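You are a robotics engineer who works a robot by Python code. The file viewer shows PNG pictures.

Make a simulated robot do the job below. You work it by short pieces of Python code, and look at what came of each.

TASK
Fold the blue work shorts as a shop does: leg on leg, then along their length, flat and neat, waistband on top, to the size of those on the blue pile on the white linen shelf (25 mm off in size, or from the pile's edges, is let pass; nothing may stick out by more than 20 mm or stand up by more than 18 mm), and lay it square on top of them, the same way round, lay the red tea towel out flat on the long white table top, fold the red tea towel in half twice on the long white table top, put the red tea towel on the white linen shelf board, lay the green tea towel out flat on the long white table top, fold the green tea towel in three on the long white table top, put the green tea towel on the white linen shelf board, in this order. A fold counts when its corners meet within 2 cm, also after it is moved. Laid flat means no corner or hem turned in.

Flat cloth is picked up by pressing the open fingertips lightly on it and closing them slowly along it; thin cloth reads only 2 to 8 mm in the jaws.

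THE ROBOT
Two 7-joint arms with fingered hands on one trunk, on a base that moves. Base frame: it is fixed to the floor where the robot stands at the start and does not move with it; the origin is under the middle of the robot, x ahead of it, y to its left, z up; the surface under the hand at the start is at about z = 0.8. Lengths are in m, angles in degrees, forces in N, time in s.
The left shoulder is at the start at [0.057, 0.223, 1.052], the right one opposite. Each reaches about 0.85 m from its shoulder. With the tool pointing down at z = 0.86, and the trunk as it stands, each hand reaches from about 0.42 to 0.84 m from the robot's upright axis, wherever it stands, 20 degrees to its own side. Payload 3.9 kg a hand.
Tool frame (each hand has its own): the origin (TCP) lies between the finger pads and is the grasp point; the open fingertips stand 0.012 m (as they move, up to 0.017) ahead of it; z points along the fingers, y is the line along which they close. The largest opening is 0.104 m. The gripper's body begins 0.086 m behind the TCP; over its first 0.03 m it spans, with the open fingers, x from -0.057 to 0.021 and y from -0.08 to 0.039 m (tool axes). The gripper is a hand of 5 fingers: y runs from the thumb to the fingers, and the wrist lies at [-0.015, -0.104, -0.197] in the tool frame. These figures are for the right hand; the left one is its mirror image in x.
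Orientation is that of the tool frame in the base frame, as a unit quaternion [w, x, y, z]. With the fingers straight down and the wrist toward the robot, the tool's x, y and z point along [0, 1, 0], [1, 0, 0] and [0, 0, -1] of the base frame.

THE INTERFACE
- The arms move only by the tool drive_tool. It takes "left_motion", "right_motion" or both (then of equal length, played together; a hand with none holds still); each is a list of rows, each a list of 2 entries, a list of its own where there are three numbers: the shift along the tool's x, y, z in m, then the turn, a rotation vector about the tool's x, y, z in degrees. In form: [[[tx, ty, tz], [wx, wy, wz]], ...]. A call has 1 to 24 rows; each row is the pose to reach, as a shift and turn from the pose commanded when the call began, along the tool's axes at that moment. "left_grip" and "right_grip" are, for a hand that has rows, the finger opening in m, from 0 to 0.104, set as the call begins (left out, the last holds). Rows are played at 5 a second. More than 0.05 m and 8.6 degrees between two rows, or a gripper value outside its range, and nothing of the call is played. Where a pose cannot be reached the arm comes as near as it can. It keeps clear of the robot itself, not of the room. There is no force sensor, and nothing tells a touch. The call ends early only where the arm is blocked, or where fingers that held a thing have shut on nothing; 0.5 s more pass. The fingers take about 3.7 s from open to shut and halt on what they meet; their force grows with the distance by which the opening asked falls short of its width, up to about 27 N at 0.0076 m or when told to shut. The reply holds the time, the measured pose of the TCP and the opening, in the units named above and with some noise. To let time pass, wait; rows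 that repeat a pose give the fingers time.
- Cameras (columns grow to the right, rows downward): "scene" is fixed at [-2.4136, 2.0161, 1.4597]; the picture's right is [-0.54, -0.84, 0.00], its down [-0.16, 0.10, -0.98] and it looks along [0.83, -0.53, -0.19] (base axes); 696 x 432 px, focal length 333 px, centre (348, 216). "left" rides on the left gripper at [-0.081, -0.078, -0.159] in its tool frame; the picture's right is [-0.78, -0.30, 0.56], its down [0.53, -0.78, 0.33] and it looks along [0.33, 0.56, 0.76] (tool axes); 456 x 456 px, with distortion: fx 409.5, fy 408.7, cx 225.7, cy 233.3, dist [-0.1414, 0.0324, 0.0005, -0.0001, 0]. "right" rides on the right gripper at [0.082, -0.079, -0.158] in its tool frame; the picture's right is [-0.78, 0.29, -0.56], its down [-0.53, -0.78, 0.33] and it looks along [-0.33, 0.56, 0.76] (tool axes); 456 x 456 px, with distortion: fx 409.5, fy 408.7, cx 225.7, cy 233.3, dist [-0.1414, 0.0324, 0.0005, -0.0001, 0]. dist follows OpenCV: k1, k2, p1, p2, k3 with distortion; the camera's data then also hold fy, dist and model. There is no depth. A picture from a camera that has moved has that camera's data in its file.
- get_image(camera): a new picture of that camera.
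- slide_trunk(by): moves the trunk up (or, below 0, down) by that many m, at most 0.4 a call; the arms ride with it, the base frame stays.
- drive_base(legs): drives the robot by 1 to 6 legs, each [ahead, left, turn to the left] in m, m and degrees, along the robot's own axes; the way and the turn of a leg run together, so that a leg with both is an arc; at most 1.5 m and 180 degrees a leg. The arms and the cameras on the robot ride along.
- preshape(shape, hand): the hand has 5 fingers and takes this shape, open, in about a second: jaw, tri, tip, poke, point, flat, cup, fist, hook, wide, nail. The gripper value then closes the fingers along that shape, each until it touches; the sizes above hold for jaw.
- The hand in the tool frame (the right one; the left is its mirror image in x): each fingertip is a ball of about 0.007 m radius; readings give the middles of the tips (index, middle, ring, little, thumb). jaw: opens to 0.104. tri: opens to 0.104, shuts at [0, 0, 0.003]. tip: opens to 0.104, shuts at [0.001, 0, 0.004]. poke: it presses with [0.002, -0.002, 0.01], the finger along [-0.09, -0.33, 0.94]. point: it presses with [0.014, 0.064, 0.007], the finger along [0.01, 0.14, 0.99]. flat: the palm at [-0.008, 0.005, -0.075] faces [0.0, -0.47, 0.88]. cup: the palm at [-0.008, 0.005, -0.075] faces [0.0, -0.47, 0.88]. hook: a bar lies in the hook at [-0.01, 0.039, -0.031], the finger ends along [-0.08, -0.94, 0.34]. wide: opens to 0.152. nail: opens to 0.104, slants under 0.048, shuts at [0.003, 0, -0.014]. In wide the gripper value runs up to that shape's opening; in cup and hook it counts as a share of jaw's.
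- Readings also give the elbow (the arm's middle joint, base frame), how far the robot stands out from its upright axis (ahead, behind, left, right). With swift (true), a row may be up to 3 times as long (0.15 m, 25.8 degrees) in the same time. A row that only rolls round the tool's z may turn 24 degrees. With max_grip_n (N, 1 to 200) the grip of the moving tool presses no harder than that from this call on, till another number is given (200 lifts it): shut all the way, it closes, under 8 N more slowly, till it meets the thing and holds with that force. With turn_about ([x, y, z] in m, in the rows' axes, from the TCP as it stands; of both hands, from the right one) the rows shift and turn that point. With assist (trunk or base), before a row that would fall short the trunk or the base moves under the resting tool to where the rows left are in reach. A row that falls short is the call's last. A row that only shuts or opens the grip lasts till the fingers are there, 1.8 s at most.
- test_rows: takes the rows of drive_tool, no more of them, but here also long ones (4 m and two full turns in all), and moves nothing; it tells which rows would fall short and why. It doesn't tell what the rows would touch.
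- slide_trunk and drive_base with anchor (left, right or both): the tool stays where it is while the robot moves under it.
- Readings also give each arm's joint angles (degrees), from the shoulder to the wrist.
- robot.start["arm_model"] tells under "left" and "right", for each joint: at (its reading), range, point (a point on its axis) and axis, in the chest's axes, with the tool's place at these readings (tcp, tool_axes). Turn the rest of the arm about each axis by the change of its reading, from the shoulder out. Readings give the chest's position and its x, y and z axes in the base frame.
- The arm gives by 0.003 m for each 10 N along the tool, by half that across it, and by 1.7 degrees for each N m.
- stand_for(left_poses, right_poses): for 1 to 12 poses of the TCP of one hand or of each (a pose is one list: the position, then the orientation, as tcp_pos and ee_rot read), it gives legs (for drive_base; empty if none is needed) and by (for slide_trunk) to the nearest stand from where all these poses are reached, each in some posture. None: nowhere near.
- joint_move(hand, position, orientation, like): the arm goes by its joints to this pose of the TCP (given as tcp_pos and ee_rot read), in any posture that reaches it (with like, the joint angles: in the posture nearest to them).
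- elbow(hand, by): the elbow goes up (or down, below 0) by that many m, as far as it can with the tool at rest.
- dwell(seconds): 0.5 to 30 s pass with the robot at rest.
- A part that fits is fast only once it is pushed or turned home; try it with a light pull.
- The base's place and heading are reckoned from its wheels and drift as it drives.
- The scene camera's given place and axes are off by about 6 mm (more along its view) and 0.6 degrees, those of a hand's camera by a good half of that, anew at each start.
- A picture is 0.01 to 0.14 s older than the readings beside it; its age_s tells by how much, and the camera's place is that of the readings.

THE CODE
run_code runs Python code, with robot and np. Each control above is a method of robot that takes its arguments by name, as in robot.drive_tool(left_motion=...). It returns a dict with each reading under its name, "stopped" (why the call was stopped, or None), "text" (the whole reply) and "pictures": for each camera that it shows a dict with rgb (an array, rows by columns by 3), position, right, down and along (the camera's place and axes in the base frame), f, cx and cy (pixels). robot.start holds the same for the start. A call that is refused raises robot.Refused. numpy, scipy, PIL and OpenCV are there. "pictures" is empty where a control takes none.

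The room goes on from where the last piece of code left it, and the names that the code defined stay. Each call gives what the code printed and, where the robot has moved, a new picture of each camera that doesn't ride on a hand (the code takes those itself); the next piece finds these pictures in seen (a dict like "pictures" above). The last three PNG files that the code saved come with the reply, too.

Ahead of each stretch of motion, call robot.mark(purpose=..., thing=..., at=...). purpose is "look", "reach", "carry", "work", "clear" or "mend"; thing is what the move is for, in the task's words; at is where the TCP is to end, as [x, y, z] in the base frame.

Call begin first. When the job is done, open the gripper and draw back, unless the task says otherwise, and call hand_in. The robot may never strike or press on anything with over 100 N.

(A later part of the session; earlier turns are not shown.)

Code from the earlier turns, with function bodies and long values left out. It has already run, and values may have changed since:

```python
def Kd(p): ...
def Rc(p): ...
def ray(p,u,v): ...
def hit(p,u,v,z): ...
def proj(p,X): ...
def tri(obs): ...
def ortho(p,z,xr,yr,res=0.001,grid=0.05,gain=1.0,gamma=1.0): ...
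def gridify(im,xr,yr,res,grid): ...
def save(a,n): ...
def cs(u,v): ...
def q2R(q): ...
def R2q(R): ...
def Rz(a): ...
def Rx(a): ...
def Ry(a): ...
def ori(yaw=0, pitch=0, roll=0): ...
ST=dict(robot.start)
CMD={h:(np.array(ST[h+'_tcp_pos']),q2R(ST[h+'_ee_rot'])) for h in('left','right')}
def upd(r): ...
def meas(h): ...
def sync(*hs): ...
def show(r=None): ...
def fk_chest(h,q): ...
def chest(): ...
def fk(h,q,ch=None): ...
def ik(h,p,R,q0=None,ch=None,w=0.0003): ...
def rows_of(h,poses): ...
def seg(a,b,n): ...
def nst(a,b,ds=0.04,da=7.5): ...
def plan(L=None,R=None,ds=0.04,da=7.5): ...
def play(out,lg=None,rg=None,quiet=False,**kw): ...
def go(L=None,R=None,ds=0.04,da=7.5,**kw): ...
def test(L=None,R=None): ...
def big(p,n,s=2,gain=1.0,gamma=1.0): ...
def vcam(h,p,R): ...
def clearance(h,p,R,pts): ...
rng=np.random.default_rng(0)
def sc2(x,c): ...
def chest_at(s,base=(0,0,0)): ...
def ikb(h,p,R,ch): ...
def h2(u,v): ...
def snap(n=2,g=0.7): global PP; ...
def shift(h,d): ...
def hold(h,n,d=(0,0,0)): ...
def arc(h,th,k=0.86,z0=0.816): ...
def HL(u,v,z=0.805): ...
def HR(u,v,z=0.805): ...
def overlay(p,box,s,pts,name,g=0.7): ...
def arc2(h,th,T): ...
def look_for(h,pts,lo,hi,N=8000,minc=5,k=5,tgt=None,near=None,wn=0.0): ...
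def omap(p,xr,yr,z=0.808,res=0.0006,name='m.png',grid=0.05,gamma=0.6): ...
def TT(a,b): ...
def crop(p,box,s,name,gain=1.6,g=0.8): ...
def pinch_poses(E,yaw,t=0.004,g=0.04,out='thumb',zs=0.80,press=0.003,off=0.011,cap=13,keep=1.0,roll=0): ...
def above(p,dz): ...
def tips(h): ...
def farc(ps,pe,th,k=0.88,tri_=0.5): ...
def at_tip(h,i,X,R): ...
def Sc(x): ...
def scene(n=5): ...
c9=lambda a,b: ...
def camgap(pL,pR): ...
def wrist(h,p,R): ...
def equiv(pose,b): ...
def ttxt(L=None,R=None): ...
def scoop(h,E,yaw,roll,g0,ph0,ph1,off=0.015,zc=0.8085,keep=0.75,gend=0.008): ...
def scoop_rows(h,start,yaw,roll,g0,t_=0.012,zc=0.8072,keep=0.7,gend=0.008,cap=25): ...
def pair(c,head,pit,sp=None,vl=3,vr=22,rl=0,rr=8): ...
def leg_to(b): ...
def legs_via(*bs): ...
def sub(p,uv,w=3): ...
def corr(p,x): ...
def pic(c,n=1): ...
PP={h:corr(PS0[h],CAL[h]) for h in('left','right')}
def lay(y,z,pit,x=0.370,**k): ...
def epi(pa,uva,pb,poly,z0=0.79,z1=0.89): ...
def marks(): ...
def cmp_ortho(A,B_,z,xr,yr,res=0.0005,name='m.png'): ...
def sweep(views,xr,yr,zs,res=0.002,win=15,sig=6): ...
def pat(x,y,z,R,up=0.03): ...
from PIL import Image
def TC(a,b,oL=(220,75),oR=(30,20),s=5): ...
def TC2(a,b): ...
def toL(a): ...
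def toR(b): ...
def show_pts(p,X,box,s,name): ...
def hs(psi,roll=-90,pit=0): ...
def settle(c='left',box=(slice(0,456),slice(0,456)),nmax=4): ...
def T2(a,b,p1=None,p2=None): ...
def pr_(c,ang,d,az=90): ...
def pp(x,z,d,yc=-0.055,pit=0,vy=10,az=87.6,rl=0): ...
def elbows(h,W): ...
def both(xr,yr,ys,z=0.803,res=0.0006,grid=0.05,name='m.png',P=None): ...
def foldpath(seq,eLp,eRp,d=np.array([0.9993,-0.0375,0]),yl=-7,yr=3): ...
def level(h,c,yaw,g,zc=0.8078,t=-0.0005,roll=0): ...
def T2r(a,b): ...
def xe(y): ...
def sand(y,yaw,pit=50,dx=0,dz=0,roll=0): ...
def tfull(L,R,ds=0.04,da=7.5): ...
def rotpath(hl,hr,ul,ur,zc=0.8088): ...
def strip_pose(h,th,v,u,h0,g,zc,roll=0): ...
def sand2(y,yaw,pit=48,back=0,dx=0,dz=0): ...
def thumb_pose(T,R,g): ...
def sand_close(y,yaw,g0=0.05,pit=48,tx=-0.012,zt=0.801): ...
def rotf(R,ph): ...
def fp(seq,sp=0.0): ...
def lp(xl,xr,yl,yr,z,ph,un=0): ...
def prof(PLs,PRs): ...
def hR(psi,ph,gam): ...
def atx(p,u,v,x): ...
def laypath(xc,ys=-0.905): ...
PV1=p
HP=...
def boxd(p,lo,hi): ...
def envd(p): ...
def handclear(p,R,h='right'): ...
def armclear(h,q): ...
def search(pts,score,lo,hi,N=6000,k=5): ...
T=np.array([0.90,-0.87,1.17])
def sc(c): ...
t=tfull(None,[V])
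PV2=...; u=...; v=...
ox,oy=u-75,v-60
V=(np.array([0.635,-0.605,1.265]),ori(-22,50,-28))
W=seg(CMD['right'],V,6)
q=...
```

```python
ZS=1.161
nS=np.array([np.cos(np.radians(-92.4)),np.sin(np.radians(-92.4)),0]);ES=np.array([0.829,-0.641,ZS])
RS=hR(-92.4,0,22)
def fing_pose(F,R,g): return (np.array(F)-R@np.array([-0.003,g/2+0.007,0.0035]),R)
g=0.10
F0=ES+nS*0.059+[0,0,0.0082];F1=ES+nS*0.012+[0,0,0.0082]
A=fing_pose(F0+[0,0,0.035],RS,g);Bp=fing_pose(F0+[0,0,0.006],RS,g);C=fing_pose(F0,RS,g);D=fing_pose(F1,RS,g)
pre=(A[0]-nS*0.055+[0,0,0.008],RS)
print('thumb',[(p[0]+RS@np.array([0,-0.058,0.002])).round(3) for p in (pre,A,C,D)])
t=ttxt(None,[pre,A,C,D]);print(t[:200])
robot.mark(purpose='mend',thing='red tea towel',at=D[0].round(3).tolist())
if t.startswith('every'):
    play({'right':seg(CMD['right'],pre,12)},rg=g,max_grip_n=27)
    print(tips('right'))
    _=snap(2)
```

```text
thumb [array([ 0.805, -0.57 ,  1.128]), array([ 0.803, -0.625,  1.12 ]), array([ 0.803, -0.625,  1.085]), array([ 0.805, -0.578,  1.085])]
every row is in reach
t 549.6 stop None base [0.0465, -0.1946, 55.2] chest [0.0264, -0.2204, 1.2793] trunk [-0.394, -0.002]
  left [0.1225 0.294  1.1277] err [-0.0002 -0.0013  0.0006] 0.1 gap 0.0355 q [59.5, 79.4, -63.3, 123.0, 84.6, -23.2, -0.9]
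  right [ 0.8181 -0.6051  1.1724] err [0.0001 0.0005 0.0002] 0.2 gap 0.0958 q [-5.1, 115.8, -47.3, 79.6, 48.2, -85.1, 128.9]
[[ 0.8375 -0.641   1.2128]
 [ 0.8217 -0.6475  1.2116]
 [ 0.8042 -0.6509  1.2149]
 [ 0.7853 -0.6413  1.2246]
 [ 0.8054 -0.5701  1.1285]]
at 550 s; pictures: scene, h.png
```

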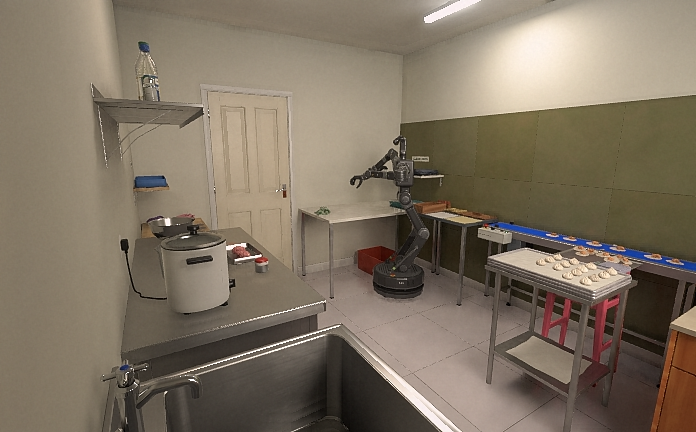

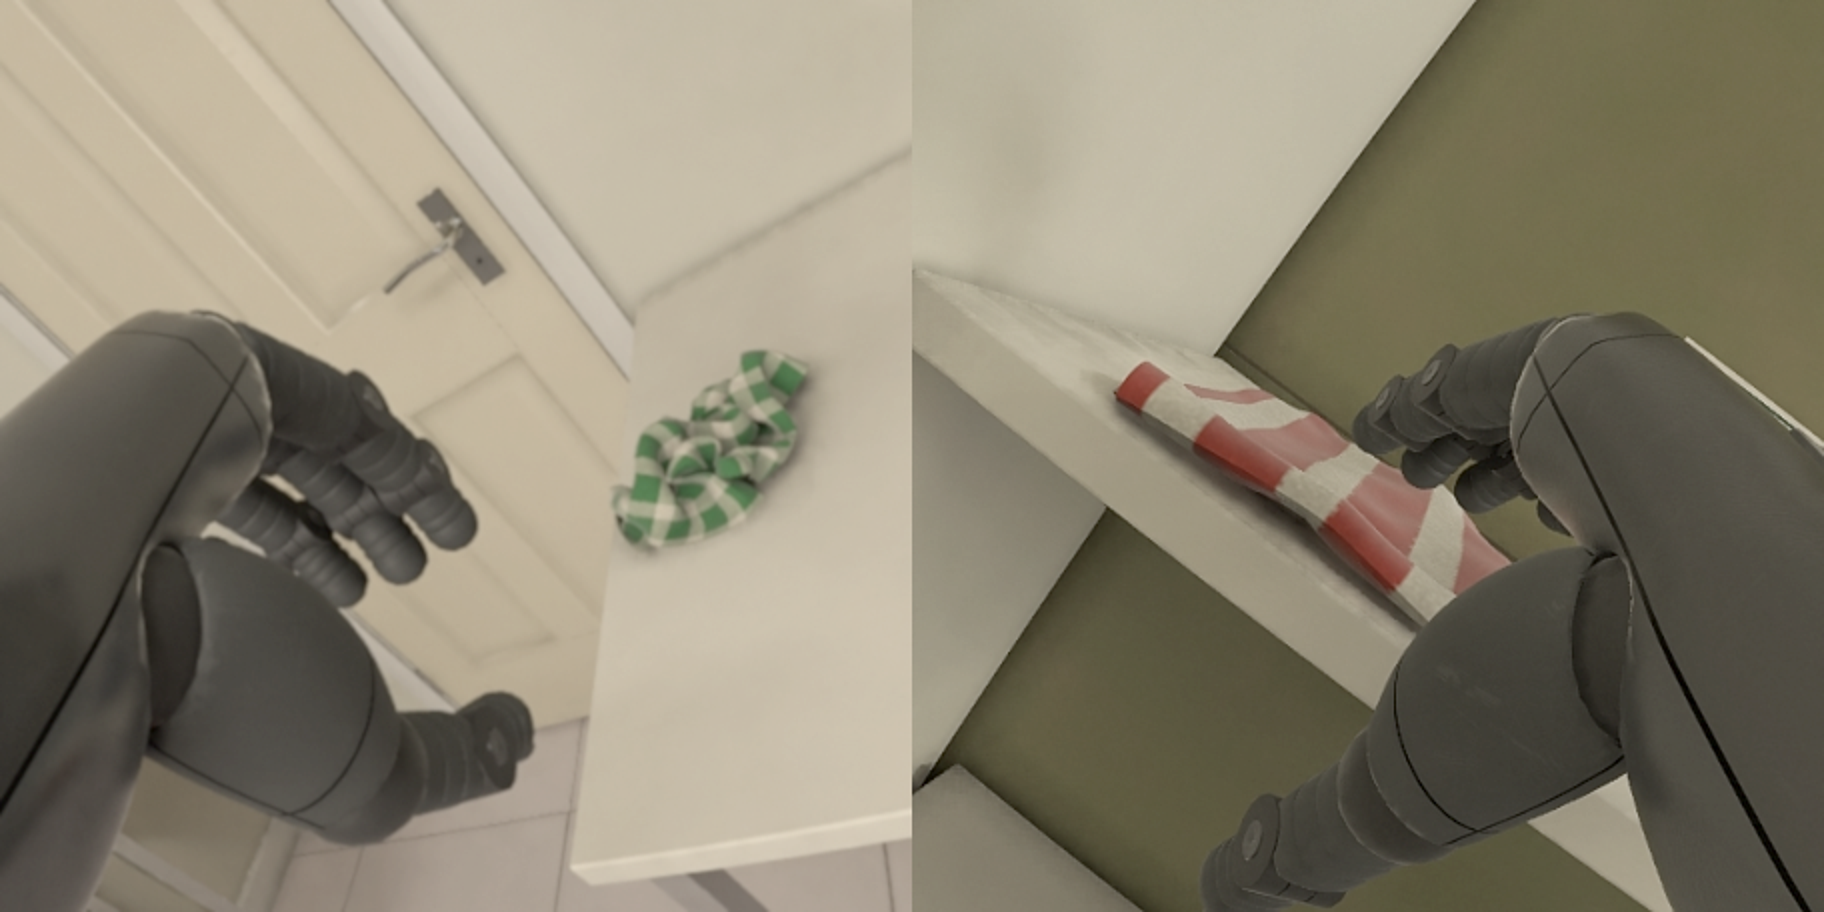

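```python
def rd(p,u,v):
    r_=ray(p,u,v);return r_[1] if isinstance(r_,tuple) else r_
def line2(p1,a1,b1,p2,a2,b2,xs):
    n1=np.cross(rd(p1,*a1),rd(p1,*b1));n2=np.cross(rd(p2,*a2),rd(p2,*b2));o=[]
    for x in xs:
        o.append(np.linalg.solve(np.array([n1,n2,[1,0,0]]),[n1@p1['position'],n2@p2['position'],x]).round(4))
    return o
E=line2(PP['right'],h2(20,287),h2(1410-912,642),PV1,h2(10,490),h2(1405-912,905),[0.68,0.83,0.9]);print(E)
if abs(E[1][1]+0.641)<0.005 and abs(E[1][2]-1.161)<0.003:
    go(None,[A,Bp,C],ds=[0.02,0.012,0.004]);print(tips('right'))
    go(None,[D],ds=0.010)
    _=snap(2)
```

```text
[array([ 0.68  , -0.6298,  1.1709]), array([ 0.83  , -0.6377,  1.1687]), array([ 0.9   , -0.6413,  1.1677])]
at 550 s; pictures: none, as the robot has not moved
```

```python
p=pic('right',8);PV3=p
im=p['rgb'].astype(float);c=im[110:370,0:270];c=np.clip((c-60)/110,0,1)*255
Image.fromarray(c.astype(np.uint8)).resize((270*5,260*5),Image.BICUBIC).save('c.png')
im=PV1['rgb'].astype(float);c=im[216:456,0:270];c=np.clip((c-60)/130,0,1)*255
Image.fromarray(c.astype(np.uint8)).resize((270*5,240*5),Image.BICUBIC).save('d.png')
for P_,uv in ((PV1,(1207,152)),(PV3,(1220,357))): print(hit(P_,*h2(uv[0]-912,uv[1]),1.161))
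print(tri([(PV1,*h2(1207-912,152)),(PV3,*h2(1220-912,357)),(PV2,ox+43-0.45,oy+8-0.45)]))
```

```text
[ 0.95909755 -0.99659404  1.161     ]
[ 0.97345711 -1.06607833  1.161     ]
(array([ 0.95499863, -0.98341663,  1.16836092]), [0.0011, 0.0006, 0.0017])
at 550 s; pictures: c.png, d.png
```

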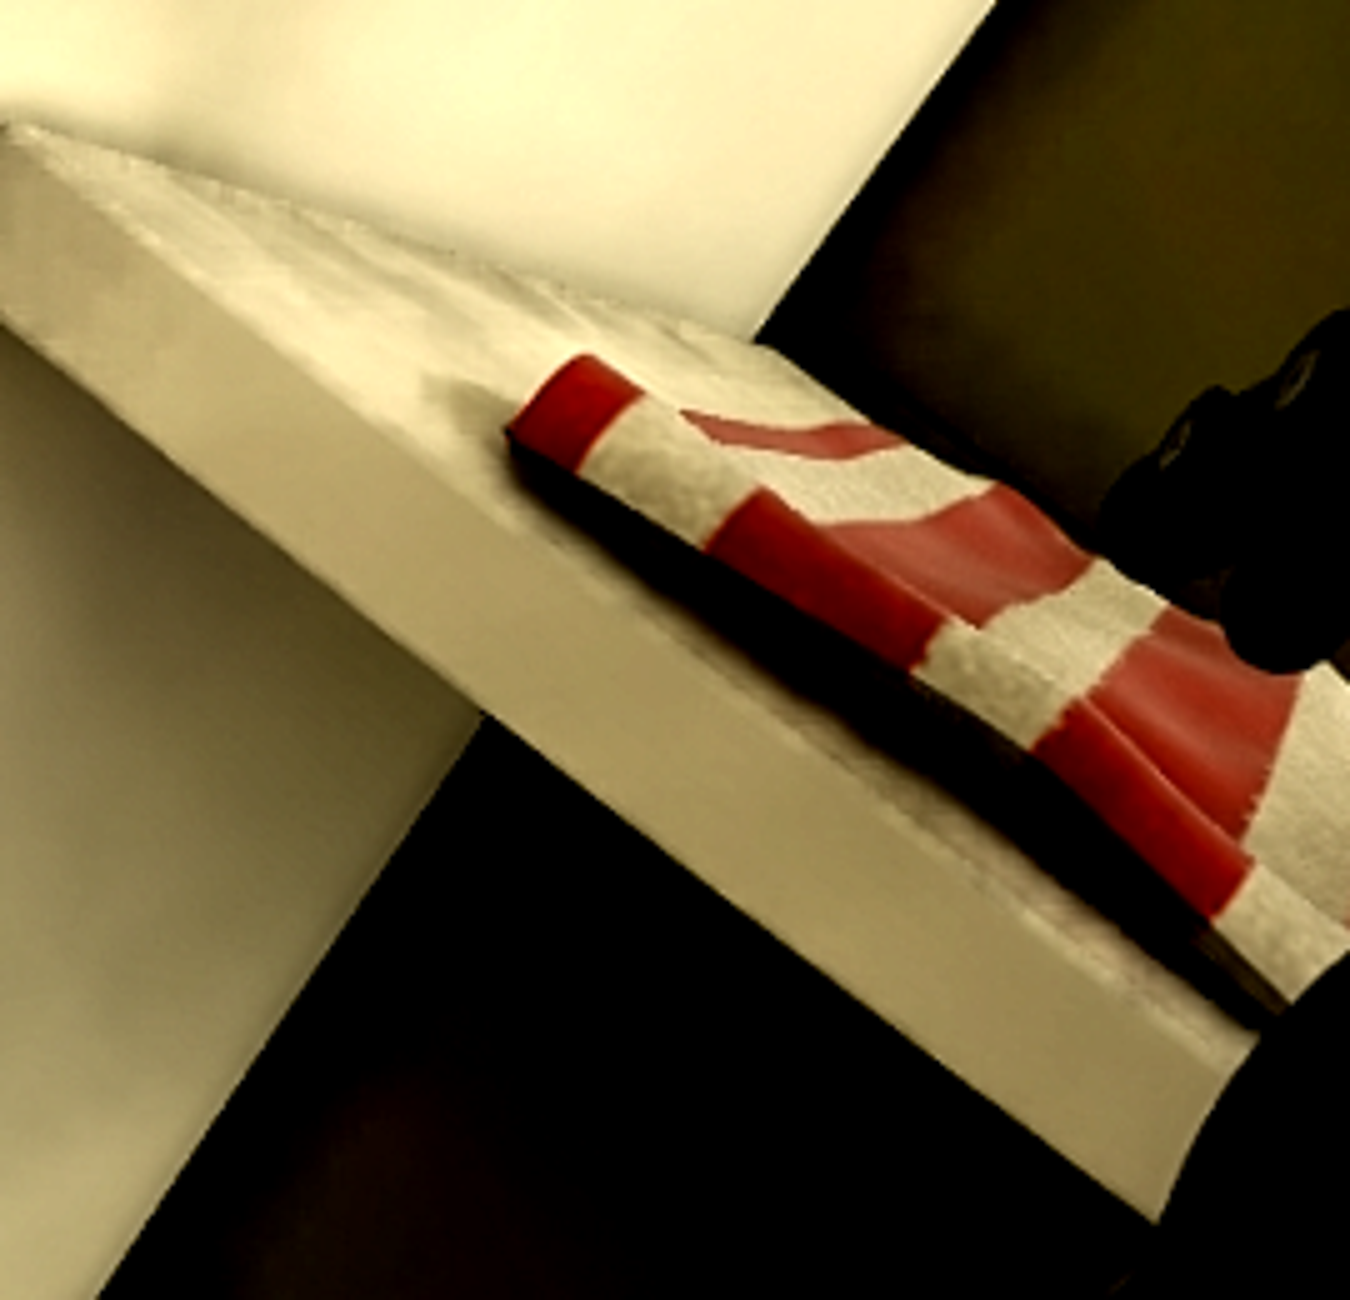

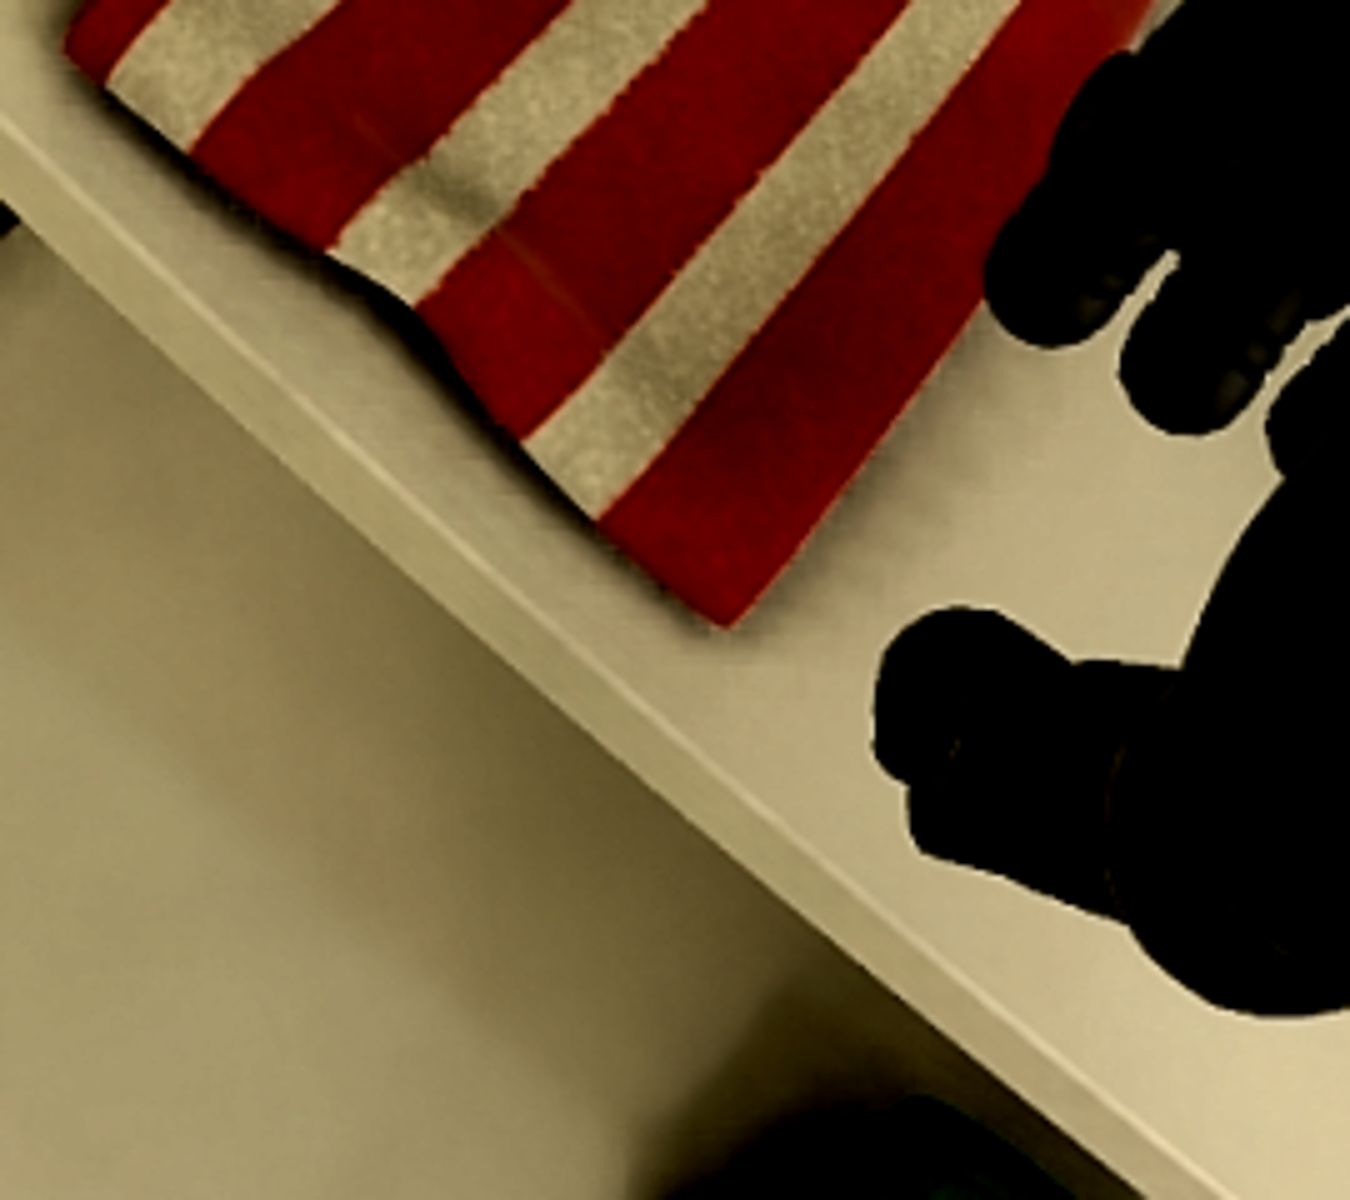

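```python
def dens(P,n=200):
    P=np.array(P,float);d=np.r_[0,np.cumsum(np.linalg.norm(np.diff(P,axis=0),axis=1))];s=np.linspace(0,d[-1],n)
    return np.c_[np.interp(s,d,P[:,0]),np.interp(s,d,P[:,1])]
c1=lambda a:(a[0]/6-0.42,110+a[1]/6-0.42)
c3=lambda a:(a[0]/5-0.4,110+a[1]/5-0.4)
def prof2(A3,A1):
    cand=dens(A1);o=[]
    for a in A3:
        b=min((tri([(PV3,*c3(a)),(PV1,*c1(b))]) for b in cand),key=lambda r:max(r[1]));o.append(b[0])
    return np.array(o).round(4)
print('edge');print(prof2([(685,411),(720,416),(760,422),(800,425),(830,425),(862,421)],[(200,560),(450,378),(650,240),(760,162),(874,97)]))
print('b1');print(prof2([(722,446),(780,455),(830,460),(870,452),(903,444)],[(230,615),(480,420),(680,280),(800,198),(906,130)]))
print('b2');print(prof2([(820,526),(880,523),(930,518),(965,503),(997,484)],[(330,712),(540,522),(740,368),(880,255),(986,172)]))
print('b3');print(prof2([(1270,800),(1280,760),(1290,720),(1302,678)],[(740,1045),(920,835),(1060,670),(1180,530),(1290,402)]))
```

```text
edge
[[ 0.906  -0.7333  1.1755]
 [ 0.9055 -0.7538  1.1753]
 [ 0.9044 -0.7786  1.1753]
 [ 0.9035 -0.8074  1.1757]
 [ 0.9027 -0.8304  1.1767]
 [ 0.9008 -0.8488  1.1794]]
b1
[[ 0.8975 -0.7305  1.1749]
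 [ 0.8964 -0.7693  1.1739]
 [ 0.8946 -0.806   1.1739]
 [ 0.8926 -0.8288  1.1772]
 [ 0.8906 -0.8466  1.1808]]
b2
[[ 0.8786 -0.7351  1.1733]
 [ 0.8765 -0.7789  1.1735]
 [ 0.8748 -0.8263  1.174 ]
 [ 0.8733 -0.8525  1.1779]
 [ 0.8716 -0.8698  1.1838]]
b3
[[ 0.8003 -0.7053  1.1844]
 [ 0.7991 -0.7376  1.1862]
 [ 0.7979 -0.7755  1.1888]
 [ 0.7964 -0.8215  1.1927]]
at 550 s; pictures: none, as the robot has not moved
```

```python
ZS=1.1685;ES=np.array([0.829,-0.638,ZS])
g=0.096
F0=np.array([0.826,-0.694,ZS+0.0084]);F1=np.array([0.752,-0.694,ZS+0.0084])
Ra=ori(-77,48,0);Rb=ori(-51,48,0)
A=fing_pose(F0+[0,0,0.03],Ra,g);Bp=fing_pose(F0+[0,0,0.006],Ra,g);C=fing_pose(F0,Ra,g)
DR=[fing_pose(F0+(F1-F0)*t,ori(-77+26*t,48,0),g) for t in np.linspace(0,1,9)[1:]]
t=ttxt(None,[A,C,DR[3],DR[-1]]);print(t[:200])
print([(p[0]+p[1]@np.array([0,-0.056,0.002])).round(3) for p in (A,C,DR[-1])])
if t.startswith('every'):
    go(None,[A,Bp,C],ds=[0.02,0.012,0.004]);print(tips('right'))
    _=snap(2)
```

```text
every row is in reach
[array([ 0.812, -0.62 ,  1.125]), array([ 0.812, -0.62 ,  1.095]), array([ 0.707, -0.634,  1.095])]
t 552.1 stop None base [0.0465, -0.1946, 55.2] chest [0.0261, -0.22, 1.2794] trunk [-0.394, -0.002]
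  left [0.1222 0.2944 1.1275] err [-0.0005 -0.0009  0.0004] 0.2 gap 0.0355 q [59.5, 79.4, -63.3, 123.0, 84.6, -23.2, -0.9]
  right [ 0.8201 -0.6542  1.1389] err [0.     0.0007 0.0005] 0.2 gap 0.1017 q [-8.1, 108.0, -46.6, 67.1, 48.6, -83.7, 126.7]
[[ 0.835  -0.6931  1.1802]
 [ 0.8188 -0.6964  1.1795]
 [ 0.8012 -0.698   1.1815]
 [ 0.7834 -0.6863  1.1912]
 [ 0.8114 -0.6181  1.095 ]]
at 552 s; pictures: scene, h.png
```

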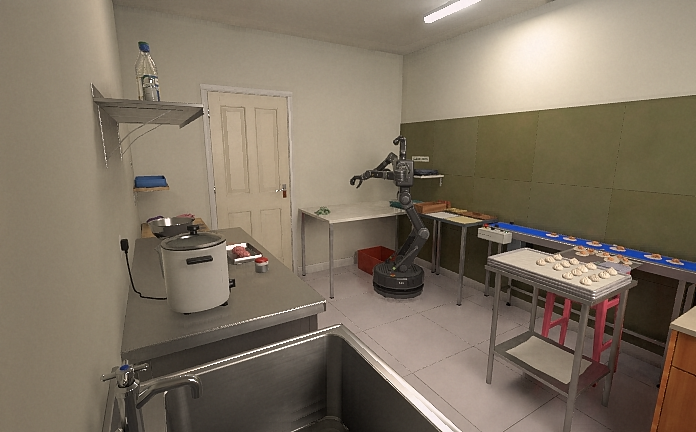

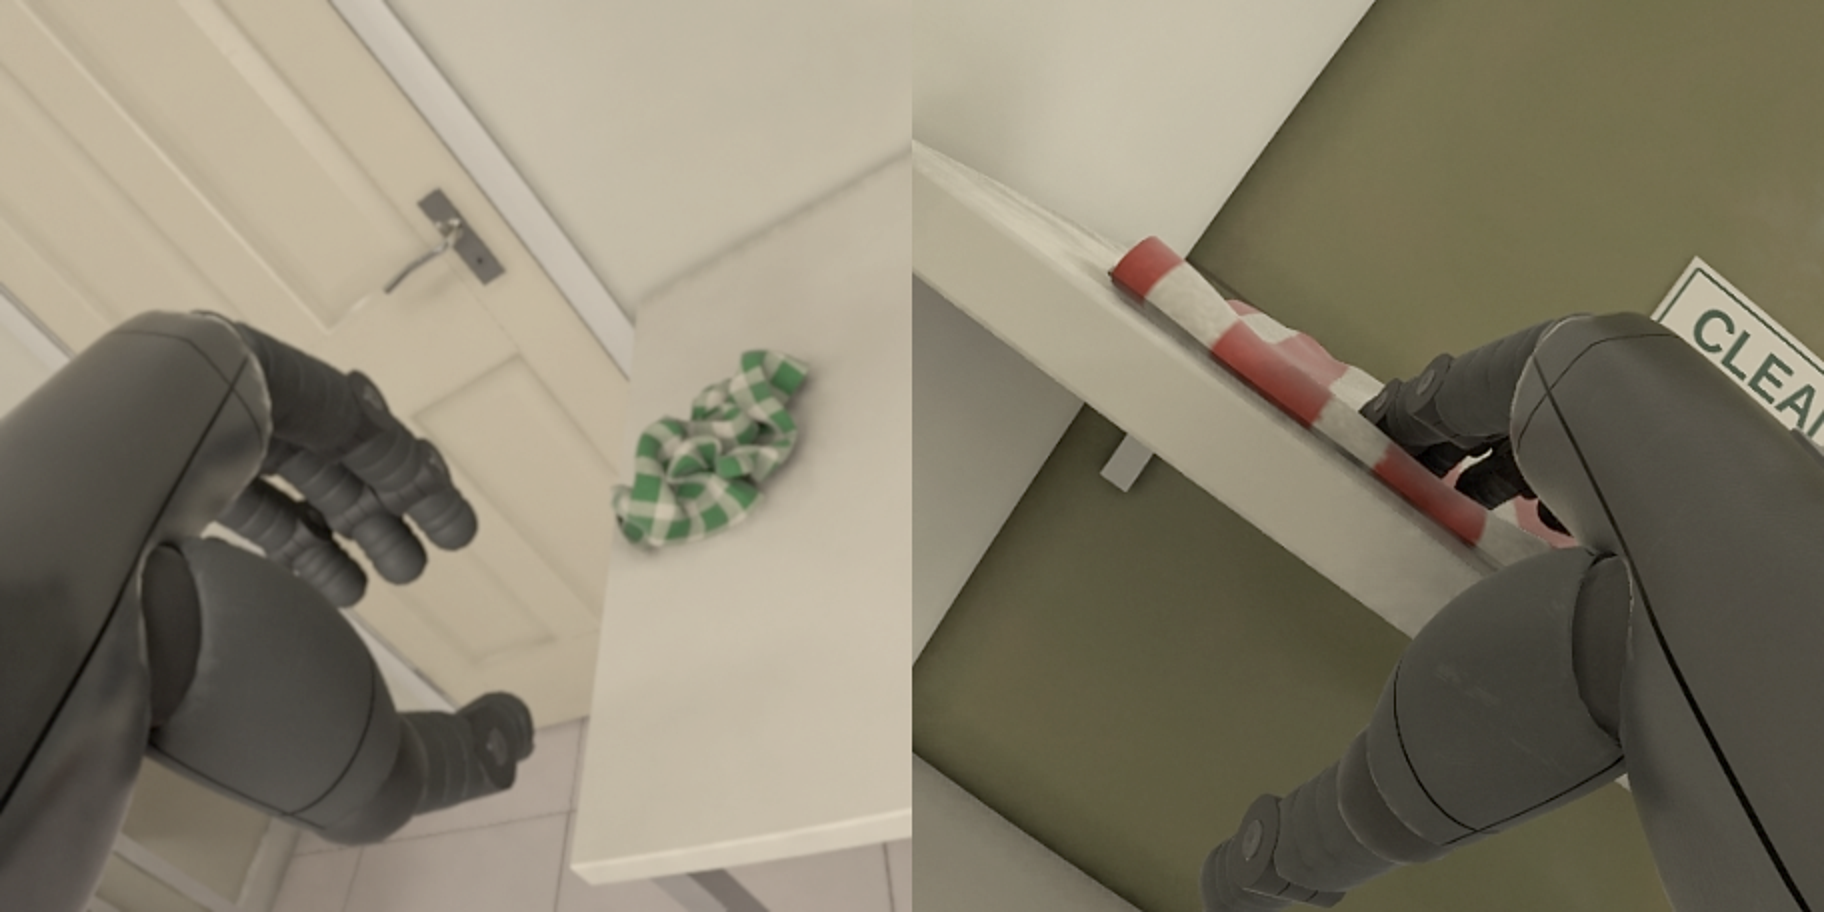

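```python
dz=-0.003
go(None,[above(C,dz)],ds=0.003);print(tips('right')[:2])
play({'right':[above(p,dz) for p in DR]})
print(tips('right')[:2])
V=(np.array([0.885,-0.59,1.20]),ori(-70,50,-6))
a=(CMD['right'][0]+[0.0,0.004,0.032],CMD['right'][1]);b=(np.array([0.79,-0.60,1.195]),ori(-60,50,-3))
robot.mark(purpose='look',thing='red tea towel',at=V[0].tolist())
t=tfull(None,[a,b,V]);print(t)
if t.startswith('every'):
    go(None,[a,b,V],ds=[0.016,0.03,0.03])
    p=pic('right',8);PV4=p;print(p['position'])
    uv=proj(p,np.array([[0.85,-0.76,1.175]]))[0];u,v=int(uv[0]),int(uv[1]);O4=(u-90,v-65)
    crop(p,(u-90,v-65,u+90,v+65),9,'c.png',gain=1.5,g=0.7)
```

```text
t 552.7 stop None base [0.0466, -0.1946, 55.2] chest [0.0259, -0.2201, 1.2794] trunk [-0.394, -0.002]
  left [0.1221 0.2943 1.1276] err [-0.0006 -0.001   0.0005] 0.2 gap 0.0355 q [59.5, 79.4, -63.3, 123.0, 84.6, -23.2, -0.9]
  right [ 0.8198 -0.6546  1.1376] err [-0.0003  0.0003  0.0022] 0.3 gap 0.0985 q [-8.3, 107.7, -46.5, 67.0, 48.2, -83.9, 126.9]
[[ 0.835  -0.6921  1.1786]
 [ 0.8179 -0.6966  1.179 ]]
t 554.8 stop None base [0.0465, -0.1946, 55.2] chest [0.0246, -0.2199, 1.2792] trunk [-0.394, -0.002]
  left [0.1209 0.2945 1.1275] err [-0.0018 -0.0008  0.0004] 0.2 gap 0.0355 q [59.5, 79.4, -63.3, 123.0, 84.6, -23.2, -0.9]
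  right [ 0.729  -0.6608  1.1399] err [-0.0005  0.0007  0.0045] 0.8 gap 0.0975 q [3.8, 127.5, -82.8, 107.2, 22.5, -69.8, 163.4]
[[ 0.7583 -0.6877  1.178 ]
 [ 0.7457 -0.6996  1.18  ]]
every row is in reach
t 557.6 stop None base [0.0465, -0.1946, 55.1] chest [0.0266, -0.2203, 1.2794] trunk [-0.394, -0.002]
  left [0.1225 0.2943 1.1277] err [-0.0002 -0.001   0.0006] 0.2 gap 0.0355 q [59.5, 79.5, -63.3, 123.0, 84.7, -23.1, -1.0]
  right [ 0.8845 -0.5905  1.1993] err [-0.0005 -0.0005 -0.0007] 0.2 gap 0.097 q [-37.0, 106.9, -3.7, 50.3, 41.5, -87.2, 106.8]
[ 0.91524336 -0.40499018  1.23689103]
at 558 s; pictures: scene, c.png
```

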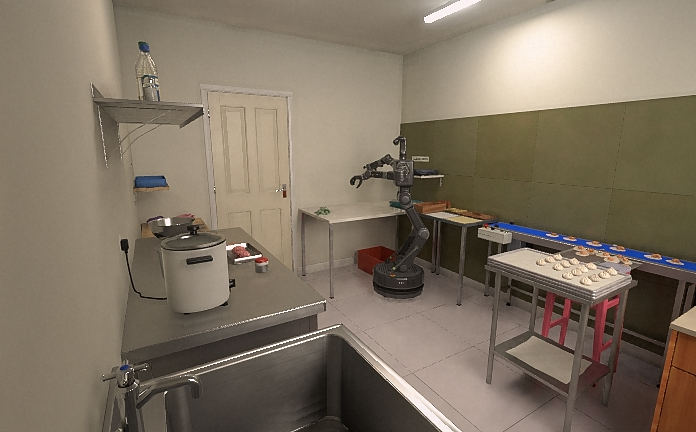

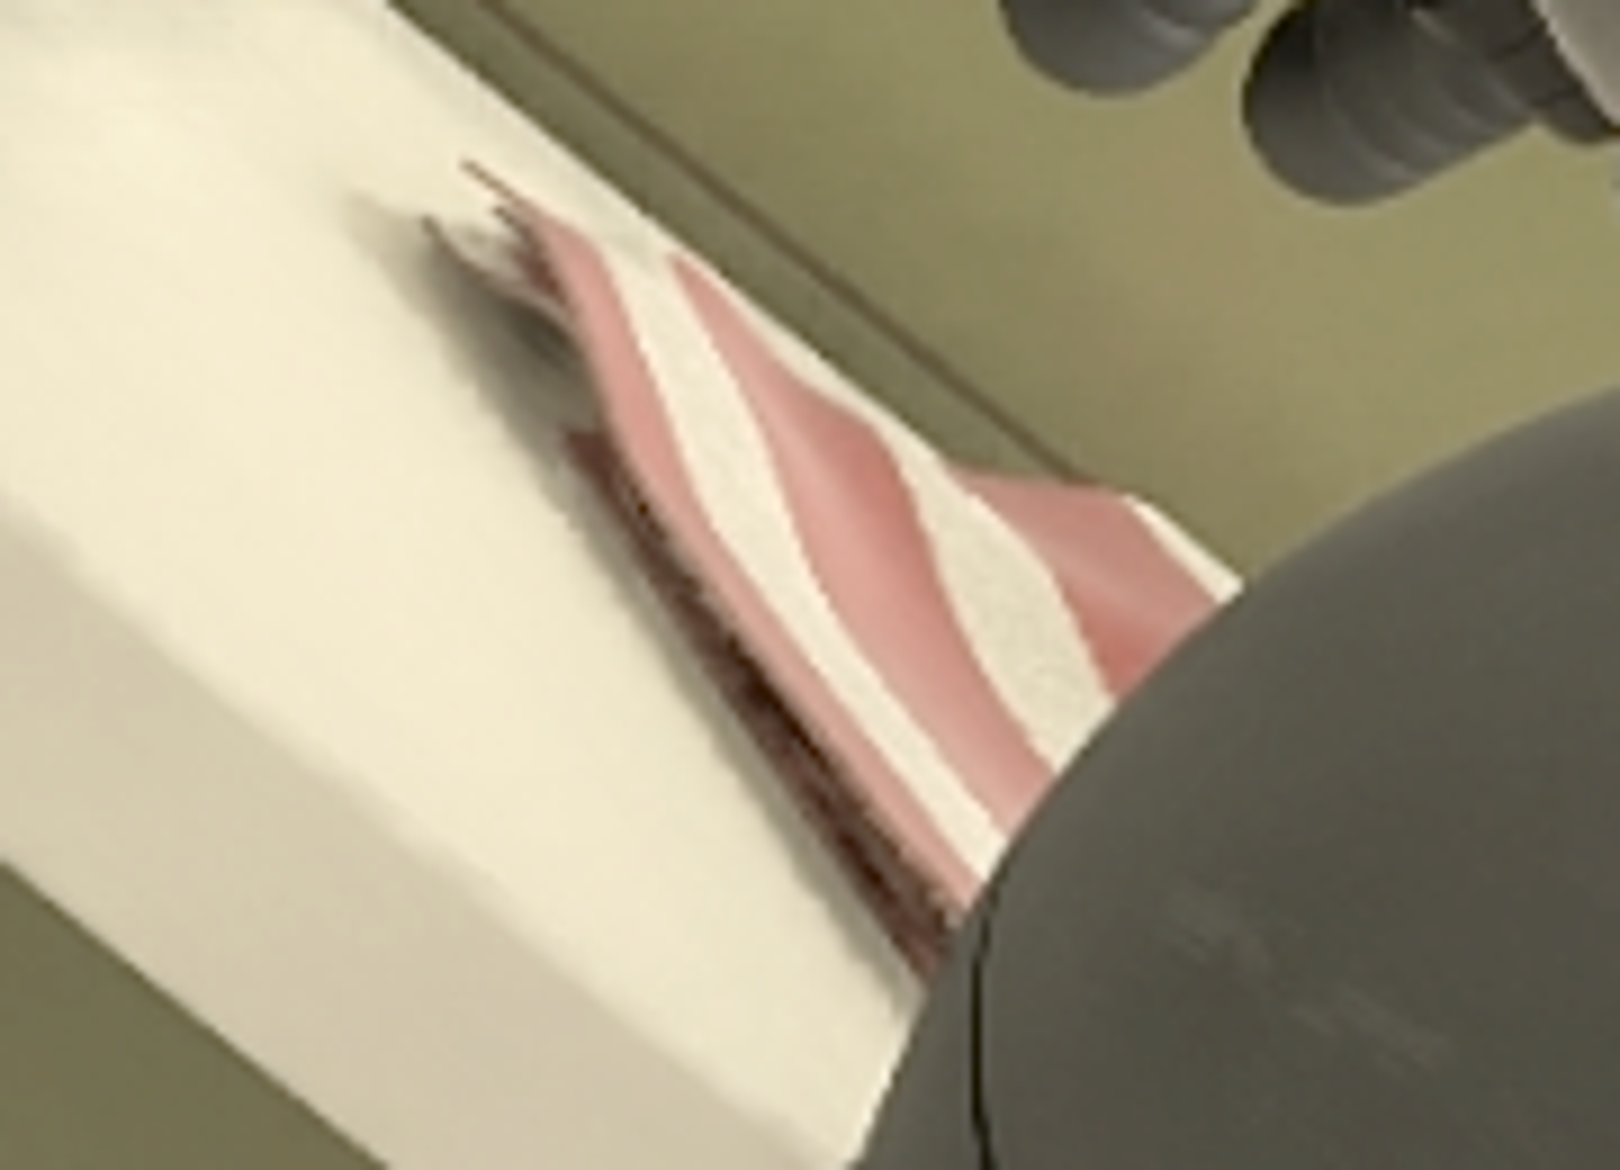

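```python
c4=lambda a:(O4[0]+a[0]/9-0.44,O4[1]+a[1]/9-0.44)
for nm,a,z in [('lowest end',(565,437),1.1695),('lowest near',(915,985),1.1695),('2nd',(424,220),1.173),('top',(465,160),1.18),('shadow',(345,195),1.1685)]:
    print(nm,hit(PV4,*c4(a),z).round(4))
_=snap(3)
omap(PV4,(0.62,1.0),(-1.0,-0.6),z=1.172,res=0.0005,grid=0.02)
```

```text
lowest end [ 0.8776 -0.7739  1.1695]
lowest near [ 0.8386 -0.6812  1.1695]
2nd [ 0.9016 -0.8046  1.173 ]
top [ 0.902  -0.8116  1.18  ]
shadow [ 0.9099 -0.8118  1.1685]
at 558 s; pictures: h.png, m.png
```

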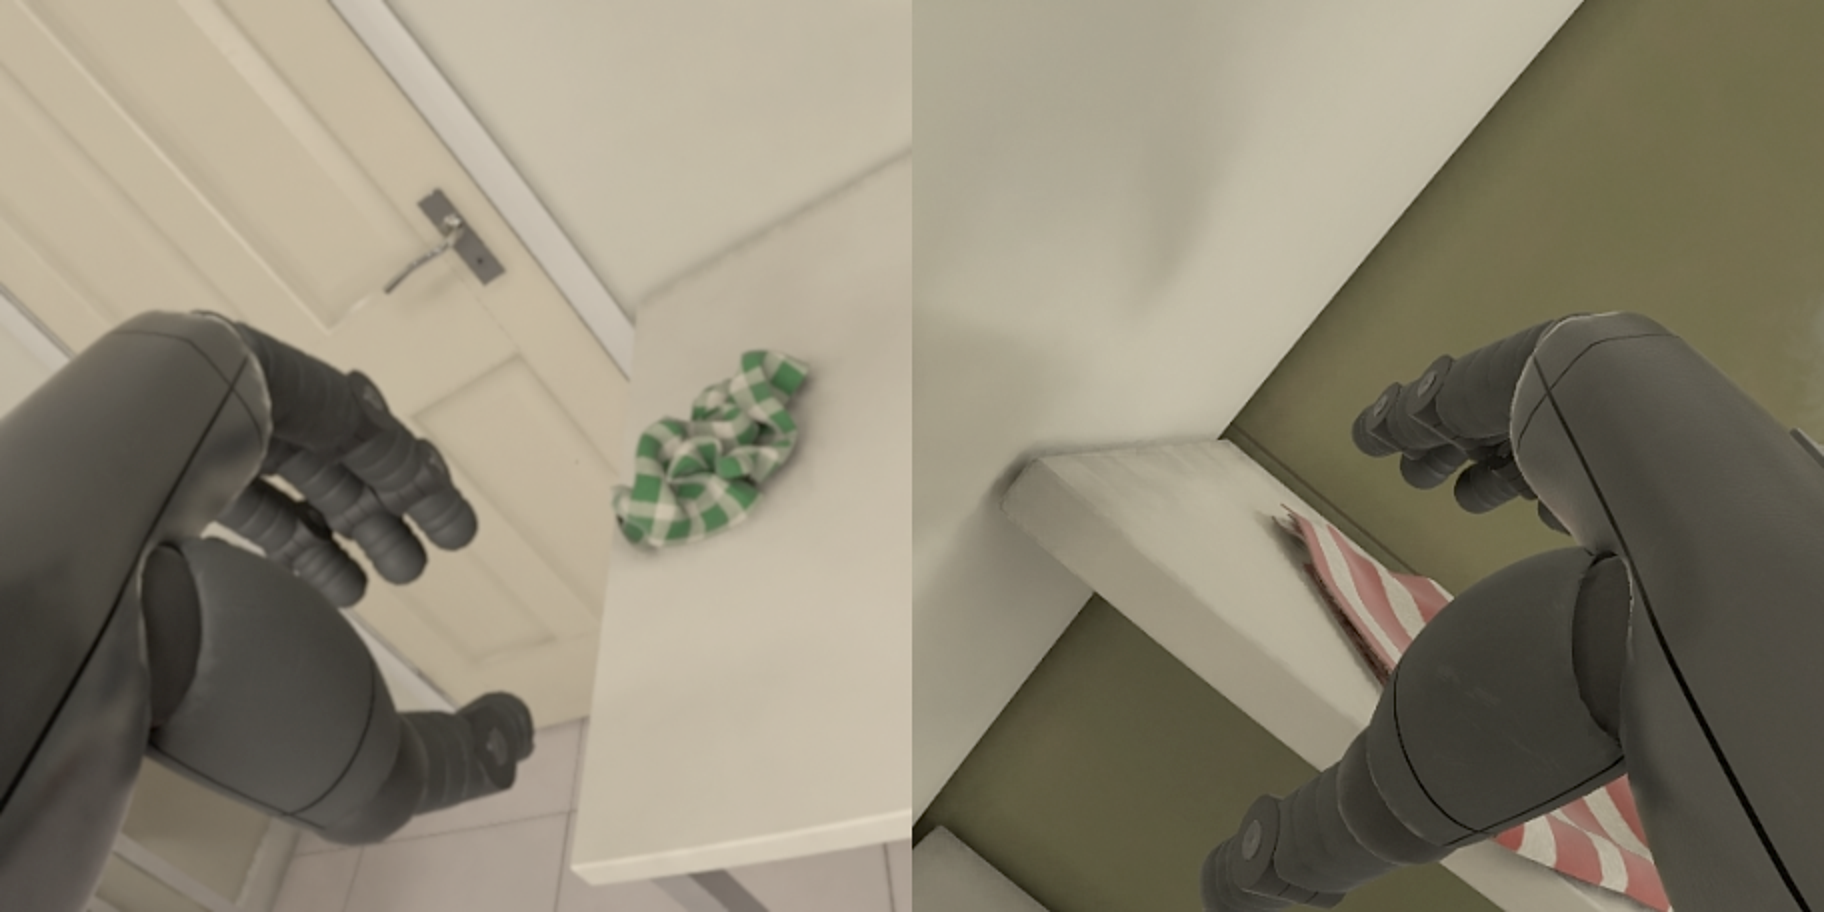

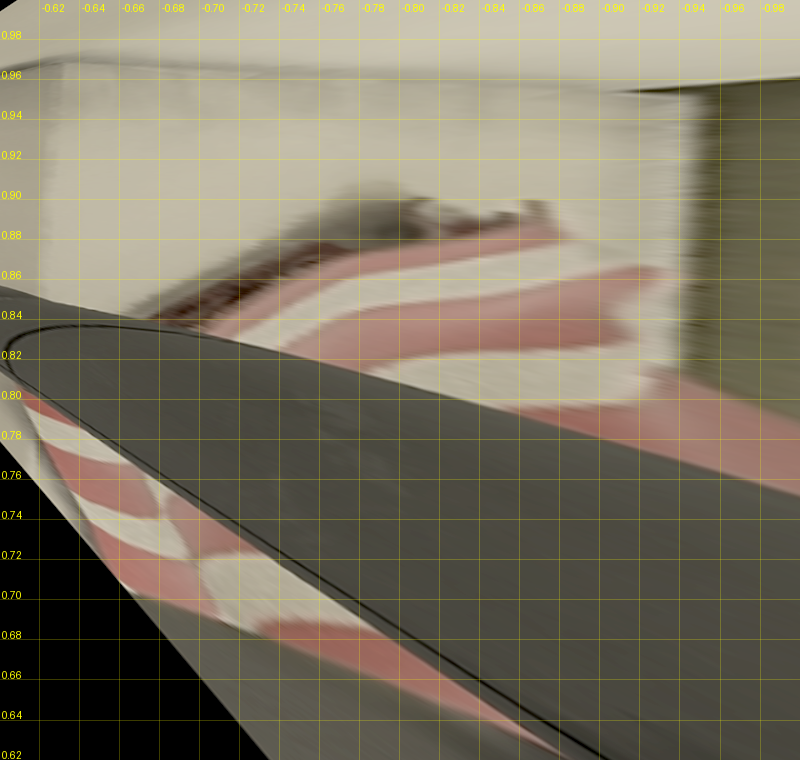

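```python
def ye(x): return -0.638-0.05*(x-0.829)
F0=np.array([0.752,-0.694,ZS+0.0062]);F1=np.array([0.805,ye(0.805)-0.009,ZS+0.0062])
A0=fing_pose(F0+[0.02,0.04,0.045],ori(-55,48,0),g)
A=fing_pose(F0+[0,0,0.03],ori(-51,48,0),g);Bp=fing_pose(F0+[0,0,0.008],ori(-51,48,0),g);C=fing_pose(F0,ori(-51,48,0),g)
ts=np.linspace(0,1,9)[1:]
DR=[fing_pose(F0+(F1-F0)*np.array([min(1,t*1.25),t**1.5,0]),ori(-51-23*min(1,t*1.15),48,0),g) for t in ts]
robot.mark(purpose='mend',thing='red tea towel',at=DR[-1][0].round(3).tolist())
t=ttxt(None,[A0,A,C,DR[3],DR[-1]]);print(t[:200])
if t.startswith('every'):
    go(None,[A0,A,Bp,C],ds=[0.03,0.02,0.012,0.004],quiet=True);print(tips('right')[:2])
    play({'right':DR});print(tips('right'))
    _=snap(2)
```

```text
every row is in reach
[[ 0.7593 -0.6903  1.179 ]
 [ 0.7459 -0.7012  1.1796]]
t 562.8 stop None base [0.0466, -0.1946, 55.2] chest [0.0256, -0.2203, 1.2793] trunk [-0.394, -0.002]
  left [0.1217 0.2942 1.1277] err [-0.001  -0.0011  0.0006] 0.2 gap 0.0355 q [59.5, 79.4, -63.3, 123.0, 84.6, -23.2, -0.9]
  right [ 0.7964 -0.6081  1.1384] err [-0.0006 -0.001   0.0022] 0.4 gap 0.1005 q [13.1, 106.8, -54.9, 80.6, 38.0, -96.2, 126.5]
[[ 0.8134 -0.6464  1.1796]
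 [ 0.7971 -0.6513  1.1792]
 [ 0.7792 -0.6529  1.182 ]
 [ 0.7615 -0.642   1.1914]
 [ 0.7863 -0.5726  1.0943]]
at 563 s; pictures: scene, h.png
```

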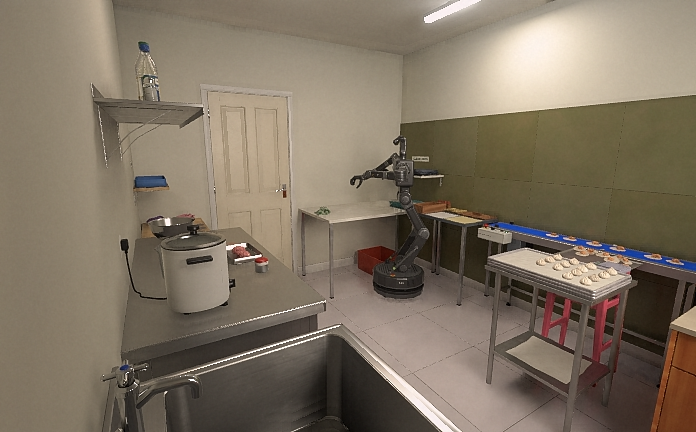

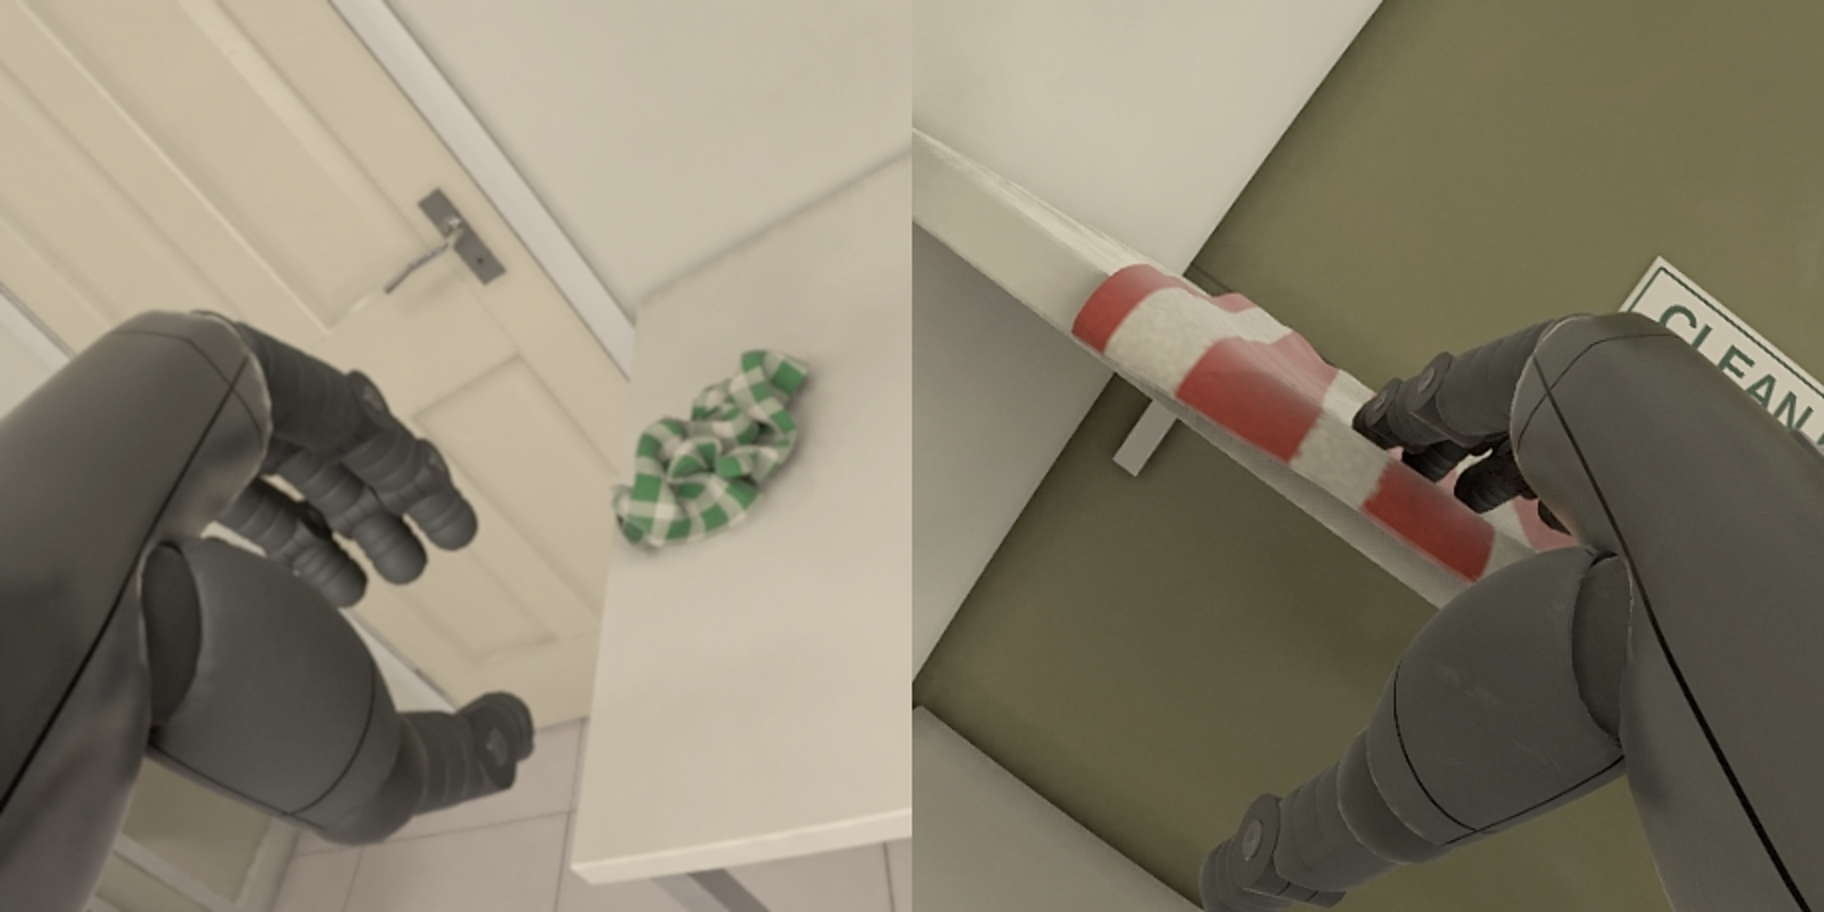

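```python
def aty(p,u,v,y):
    d=rd(p,u,v);o=p['position'];return (o+d*(y-o[1])/d[1]).round(4)
cx=aty(PP['right'],*h2(1368-912,497),-0.608);print(cx)
RS=ori(-69.4,48,0)
tx=float(cx[0])-0.001;ty=ye(tx)+0.0115
a=above(CMD['right'],0.012)
pre=thumb_pose([tx,ty+0.003,ZS-0.030],RS,0.066)
rows=[a]+seg(a,pre,7)
play({'right':rows},rg=0.066,quiet=True);print(tips('right'))
rows=[]
for i in range(1,15):
    gg=max(0.066-0.0056*i,0.002);f=min(i/6,1)
    rows.append(thumb_pose([tx,ty+0.003*(1-f),ZS-0.030+0.0305*f],RS,gg))
play({'right':rows},rg=0.0,max_grip_n=20);print(tips('right'))
S0=CMD['right'][0].copy()
go(None,[(S0+[0,0,0.01],RS),(S0+[0,-0.015,0.06],RS)],ds=[0.005,0.02])
_=snap(2)
```

```text
[ 0.8053 -0.608   1.1644]
[[ 0.8294 -0.6716  1.1977]
 [ 0.813  -0.6778  1.1979]
 [ 0.7971 -0.6816  1.201 ]
 [ 0.7798 -0.6789  1.2101]
 [ 0.8038 -0.6227  1.1388]]
t 568.9 stop None base [0.0466, -0.1946, 55.2] chest [0.0252, -0.22, 1.2788] trunk [-0.394, -0.002]
  left [0.1215 0.2944 1.1275] err [-0.0012 -0.0009  0.0004] 0.0 gap 0.0355 q [59.6, 79.4, -63.3, 123.0, 84.6, -23.3, -0.9]
  right [ 0.8043 -0.6284  1.1821] err [-0.0013  0.0004  0.0044] 0.3 gap 0.0 q [14.1, 114.8, -59.0, 83.0, 39.8, -87.2, 125.2]
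[[ 0.8134 -0.6299  1.1805]
 [ 0.7974 -0.6377  1.1821]
 [ 0.7784 -0.6383  1.1812]
 [ 0.7718 -0.6609  1.2208]
 [ 0.8017 -0.6227  1.1696]]
t 570.7 stop None base [0.0465, -0.1946, 55.2] chest [0.0259, -0.2207, 1.2788] trunk [-0.394, -0.002]
  left [0.1221 0.2938 1.1279] err [-0.0006 -0.0015  0.0008] 0.1 gap 0.0355 q [59.6, 79.4, -63.2, 123.0, 84.7, -23.3, -0.9]
  right [ 0.8054 -0.6442  1.2377] err [-0.0002 -0.0004  0.    ] 0.3 gap 0.0 q [16.7, 120.8, -58.8, 82.2, 42.3, -83.8, 118.5]
at 571 s; pictures: scene, h.png
```

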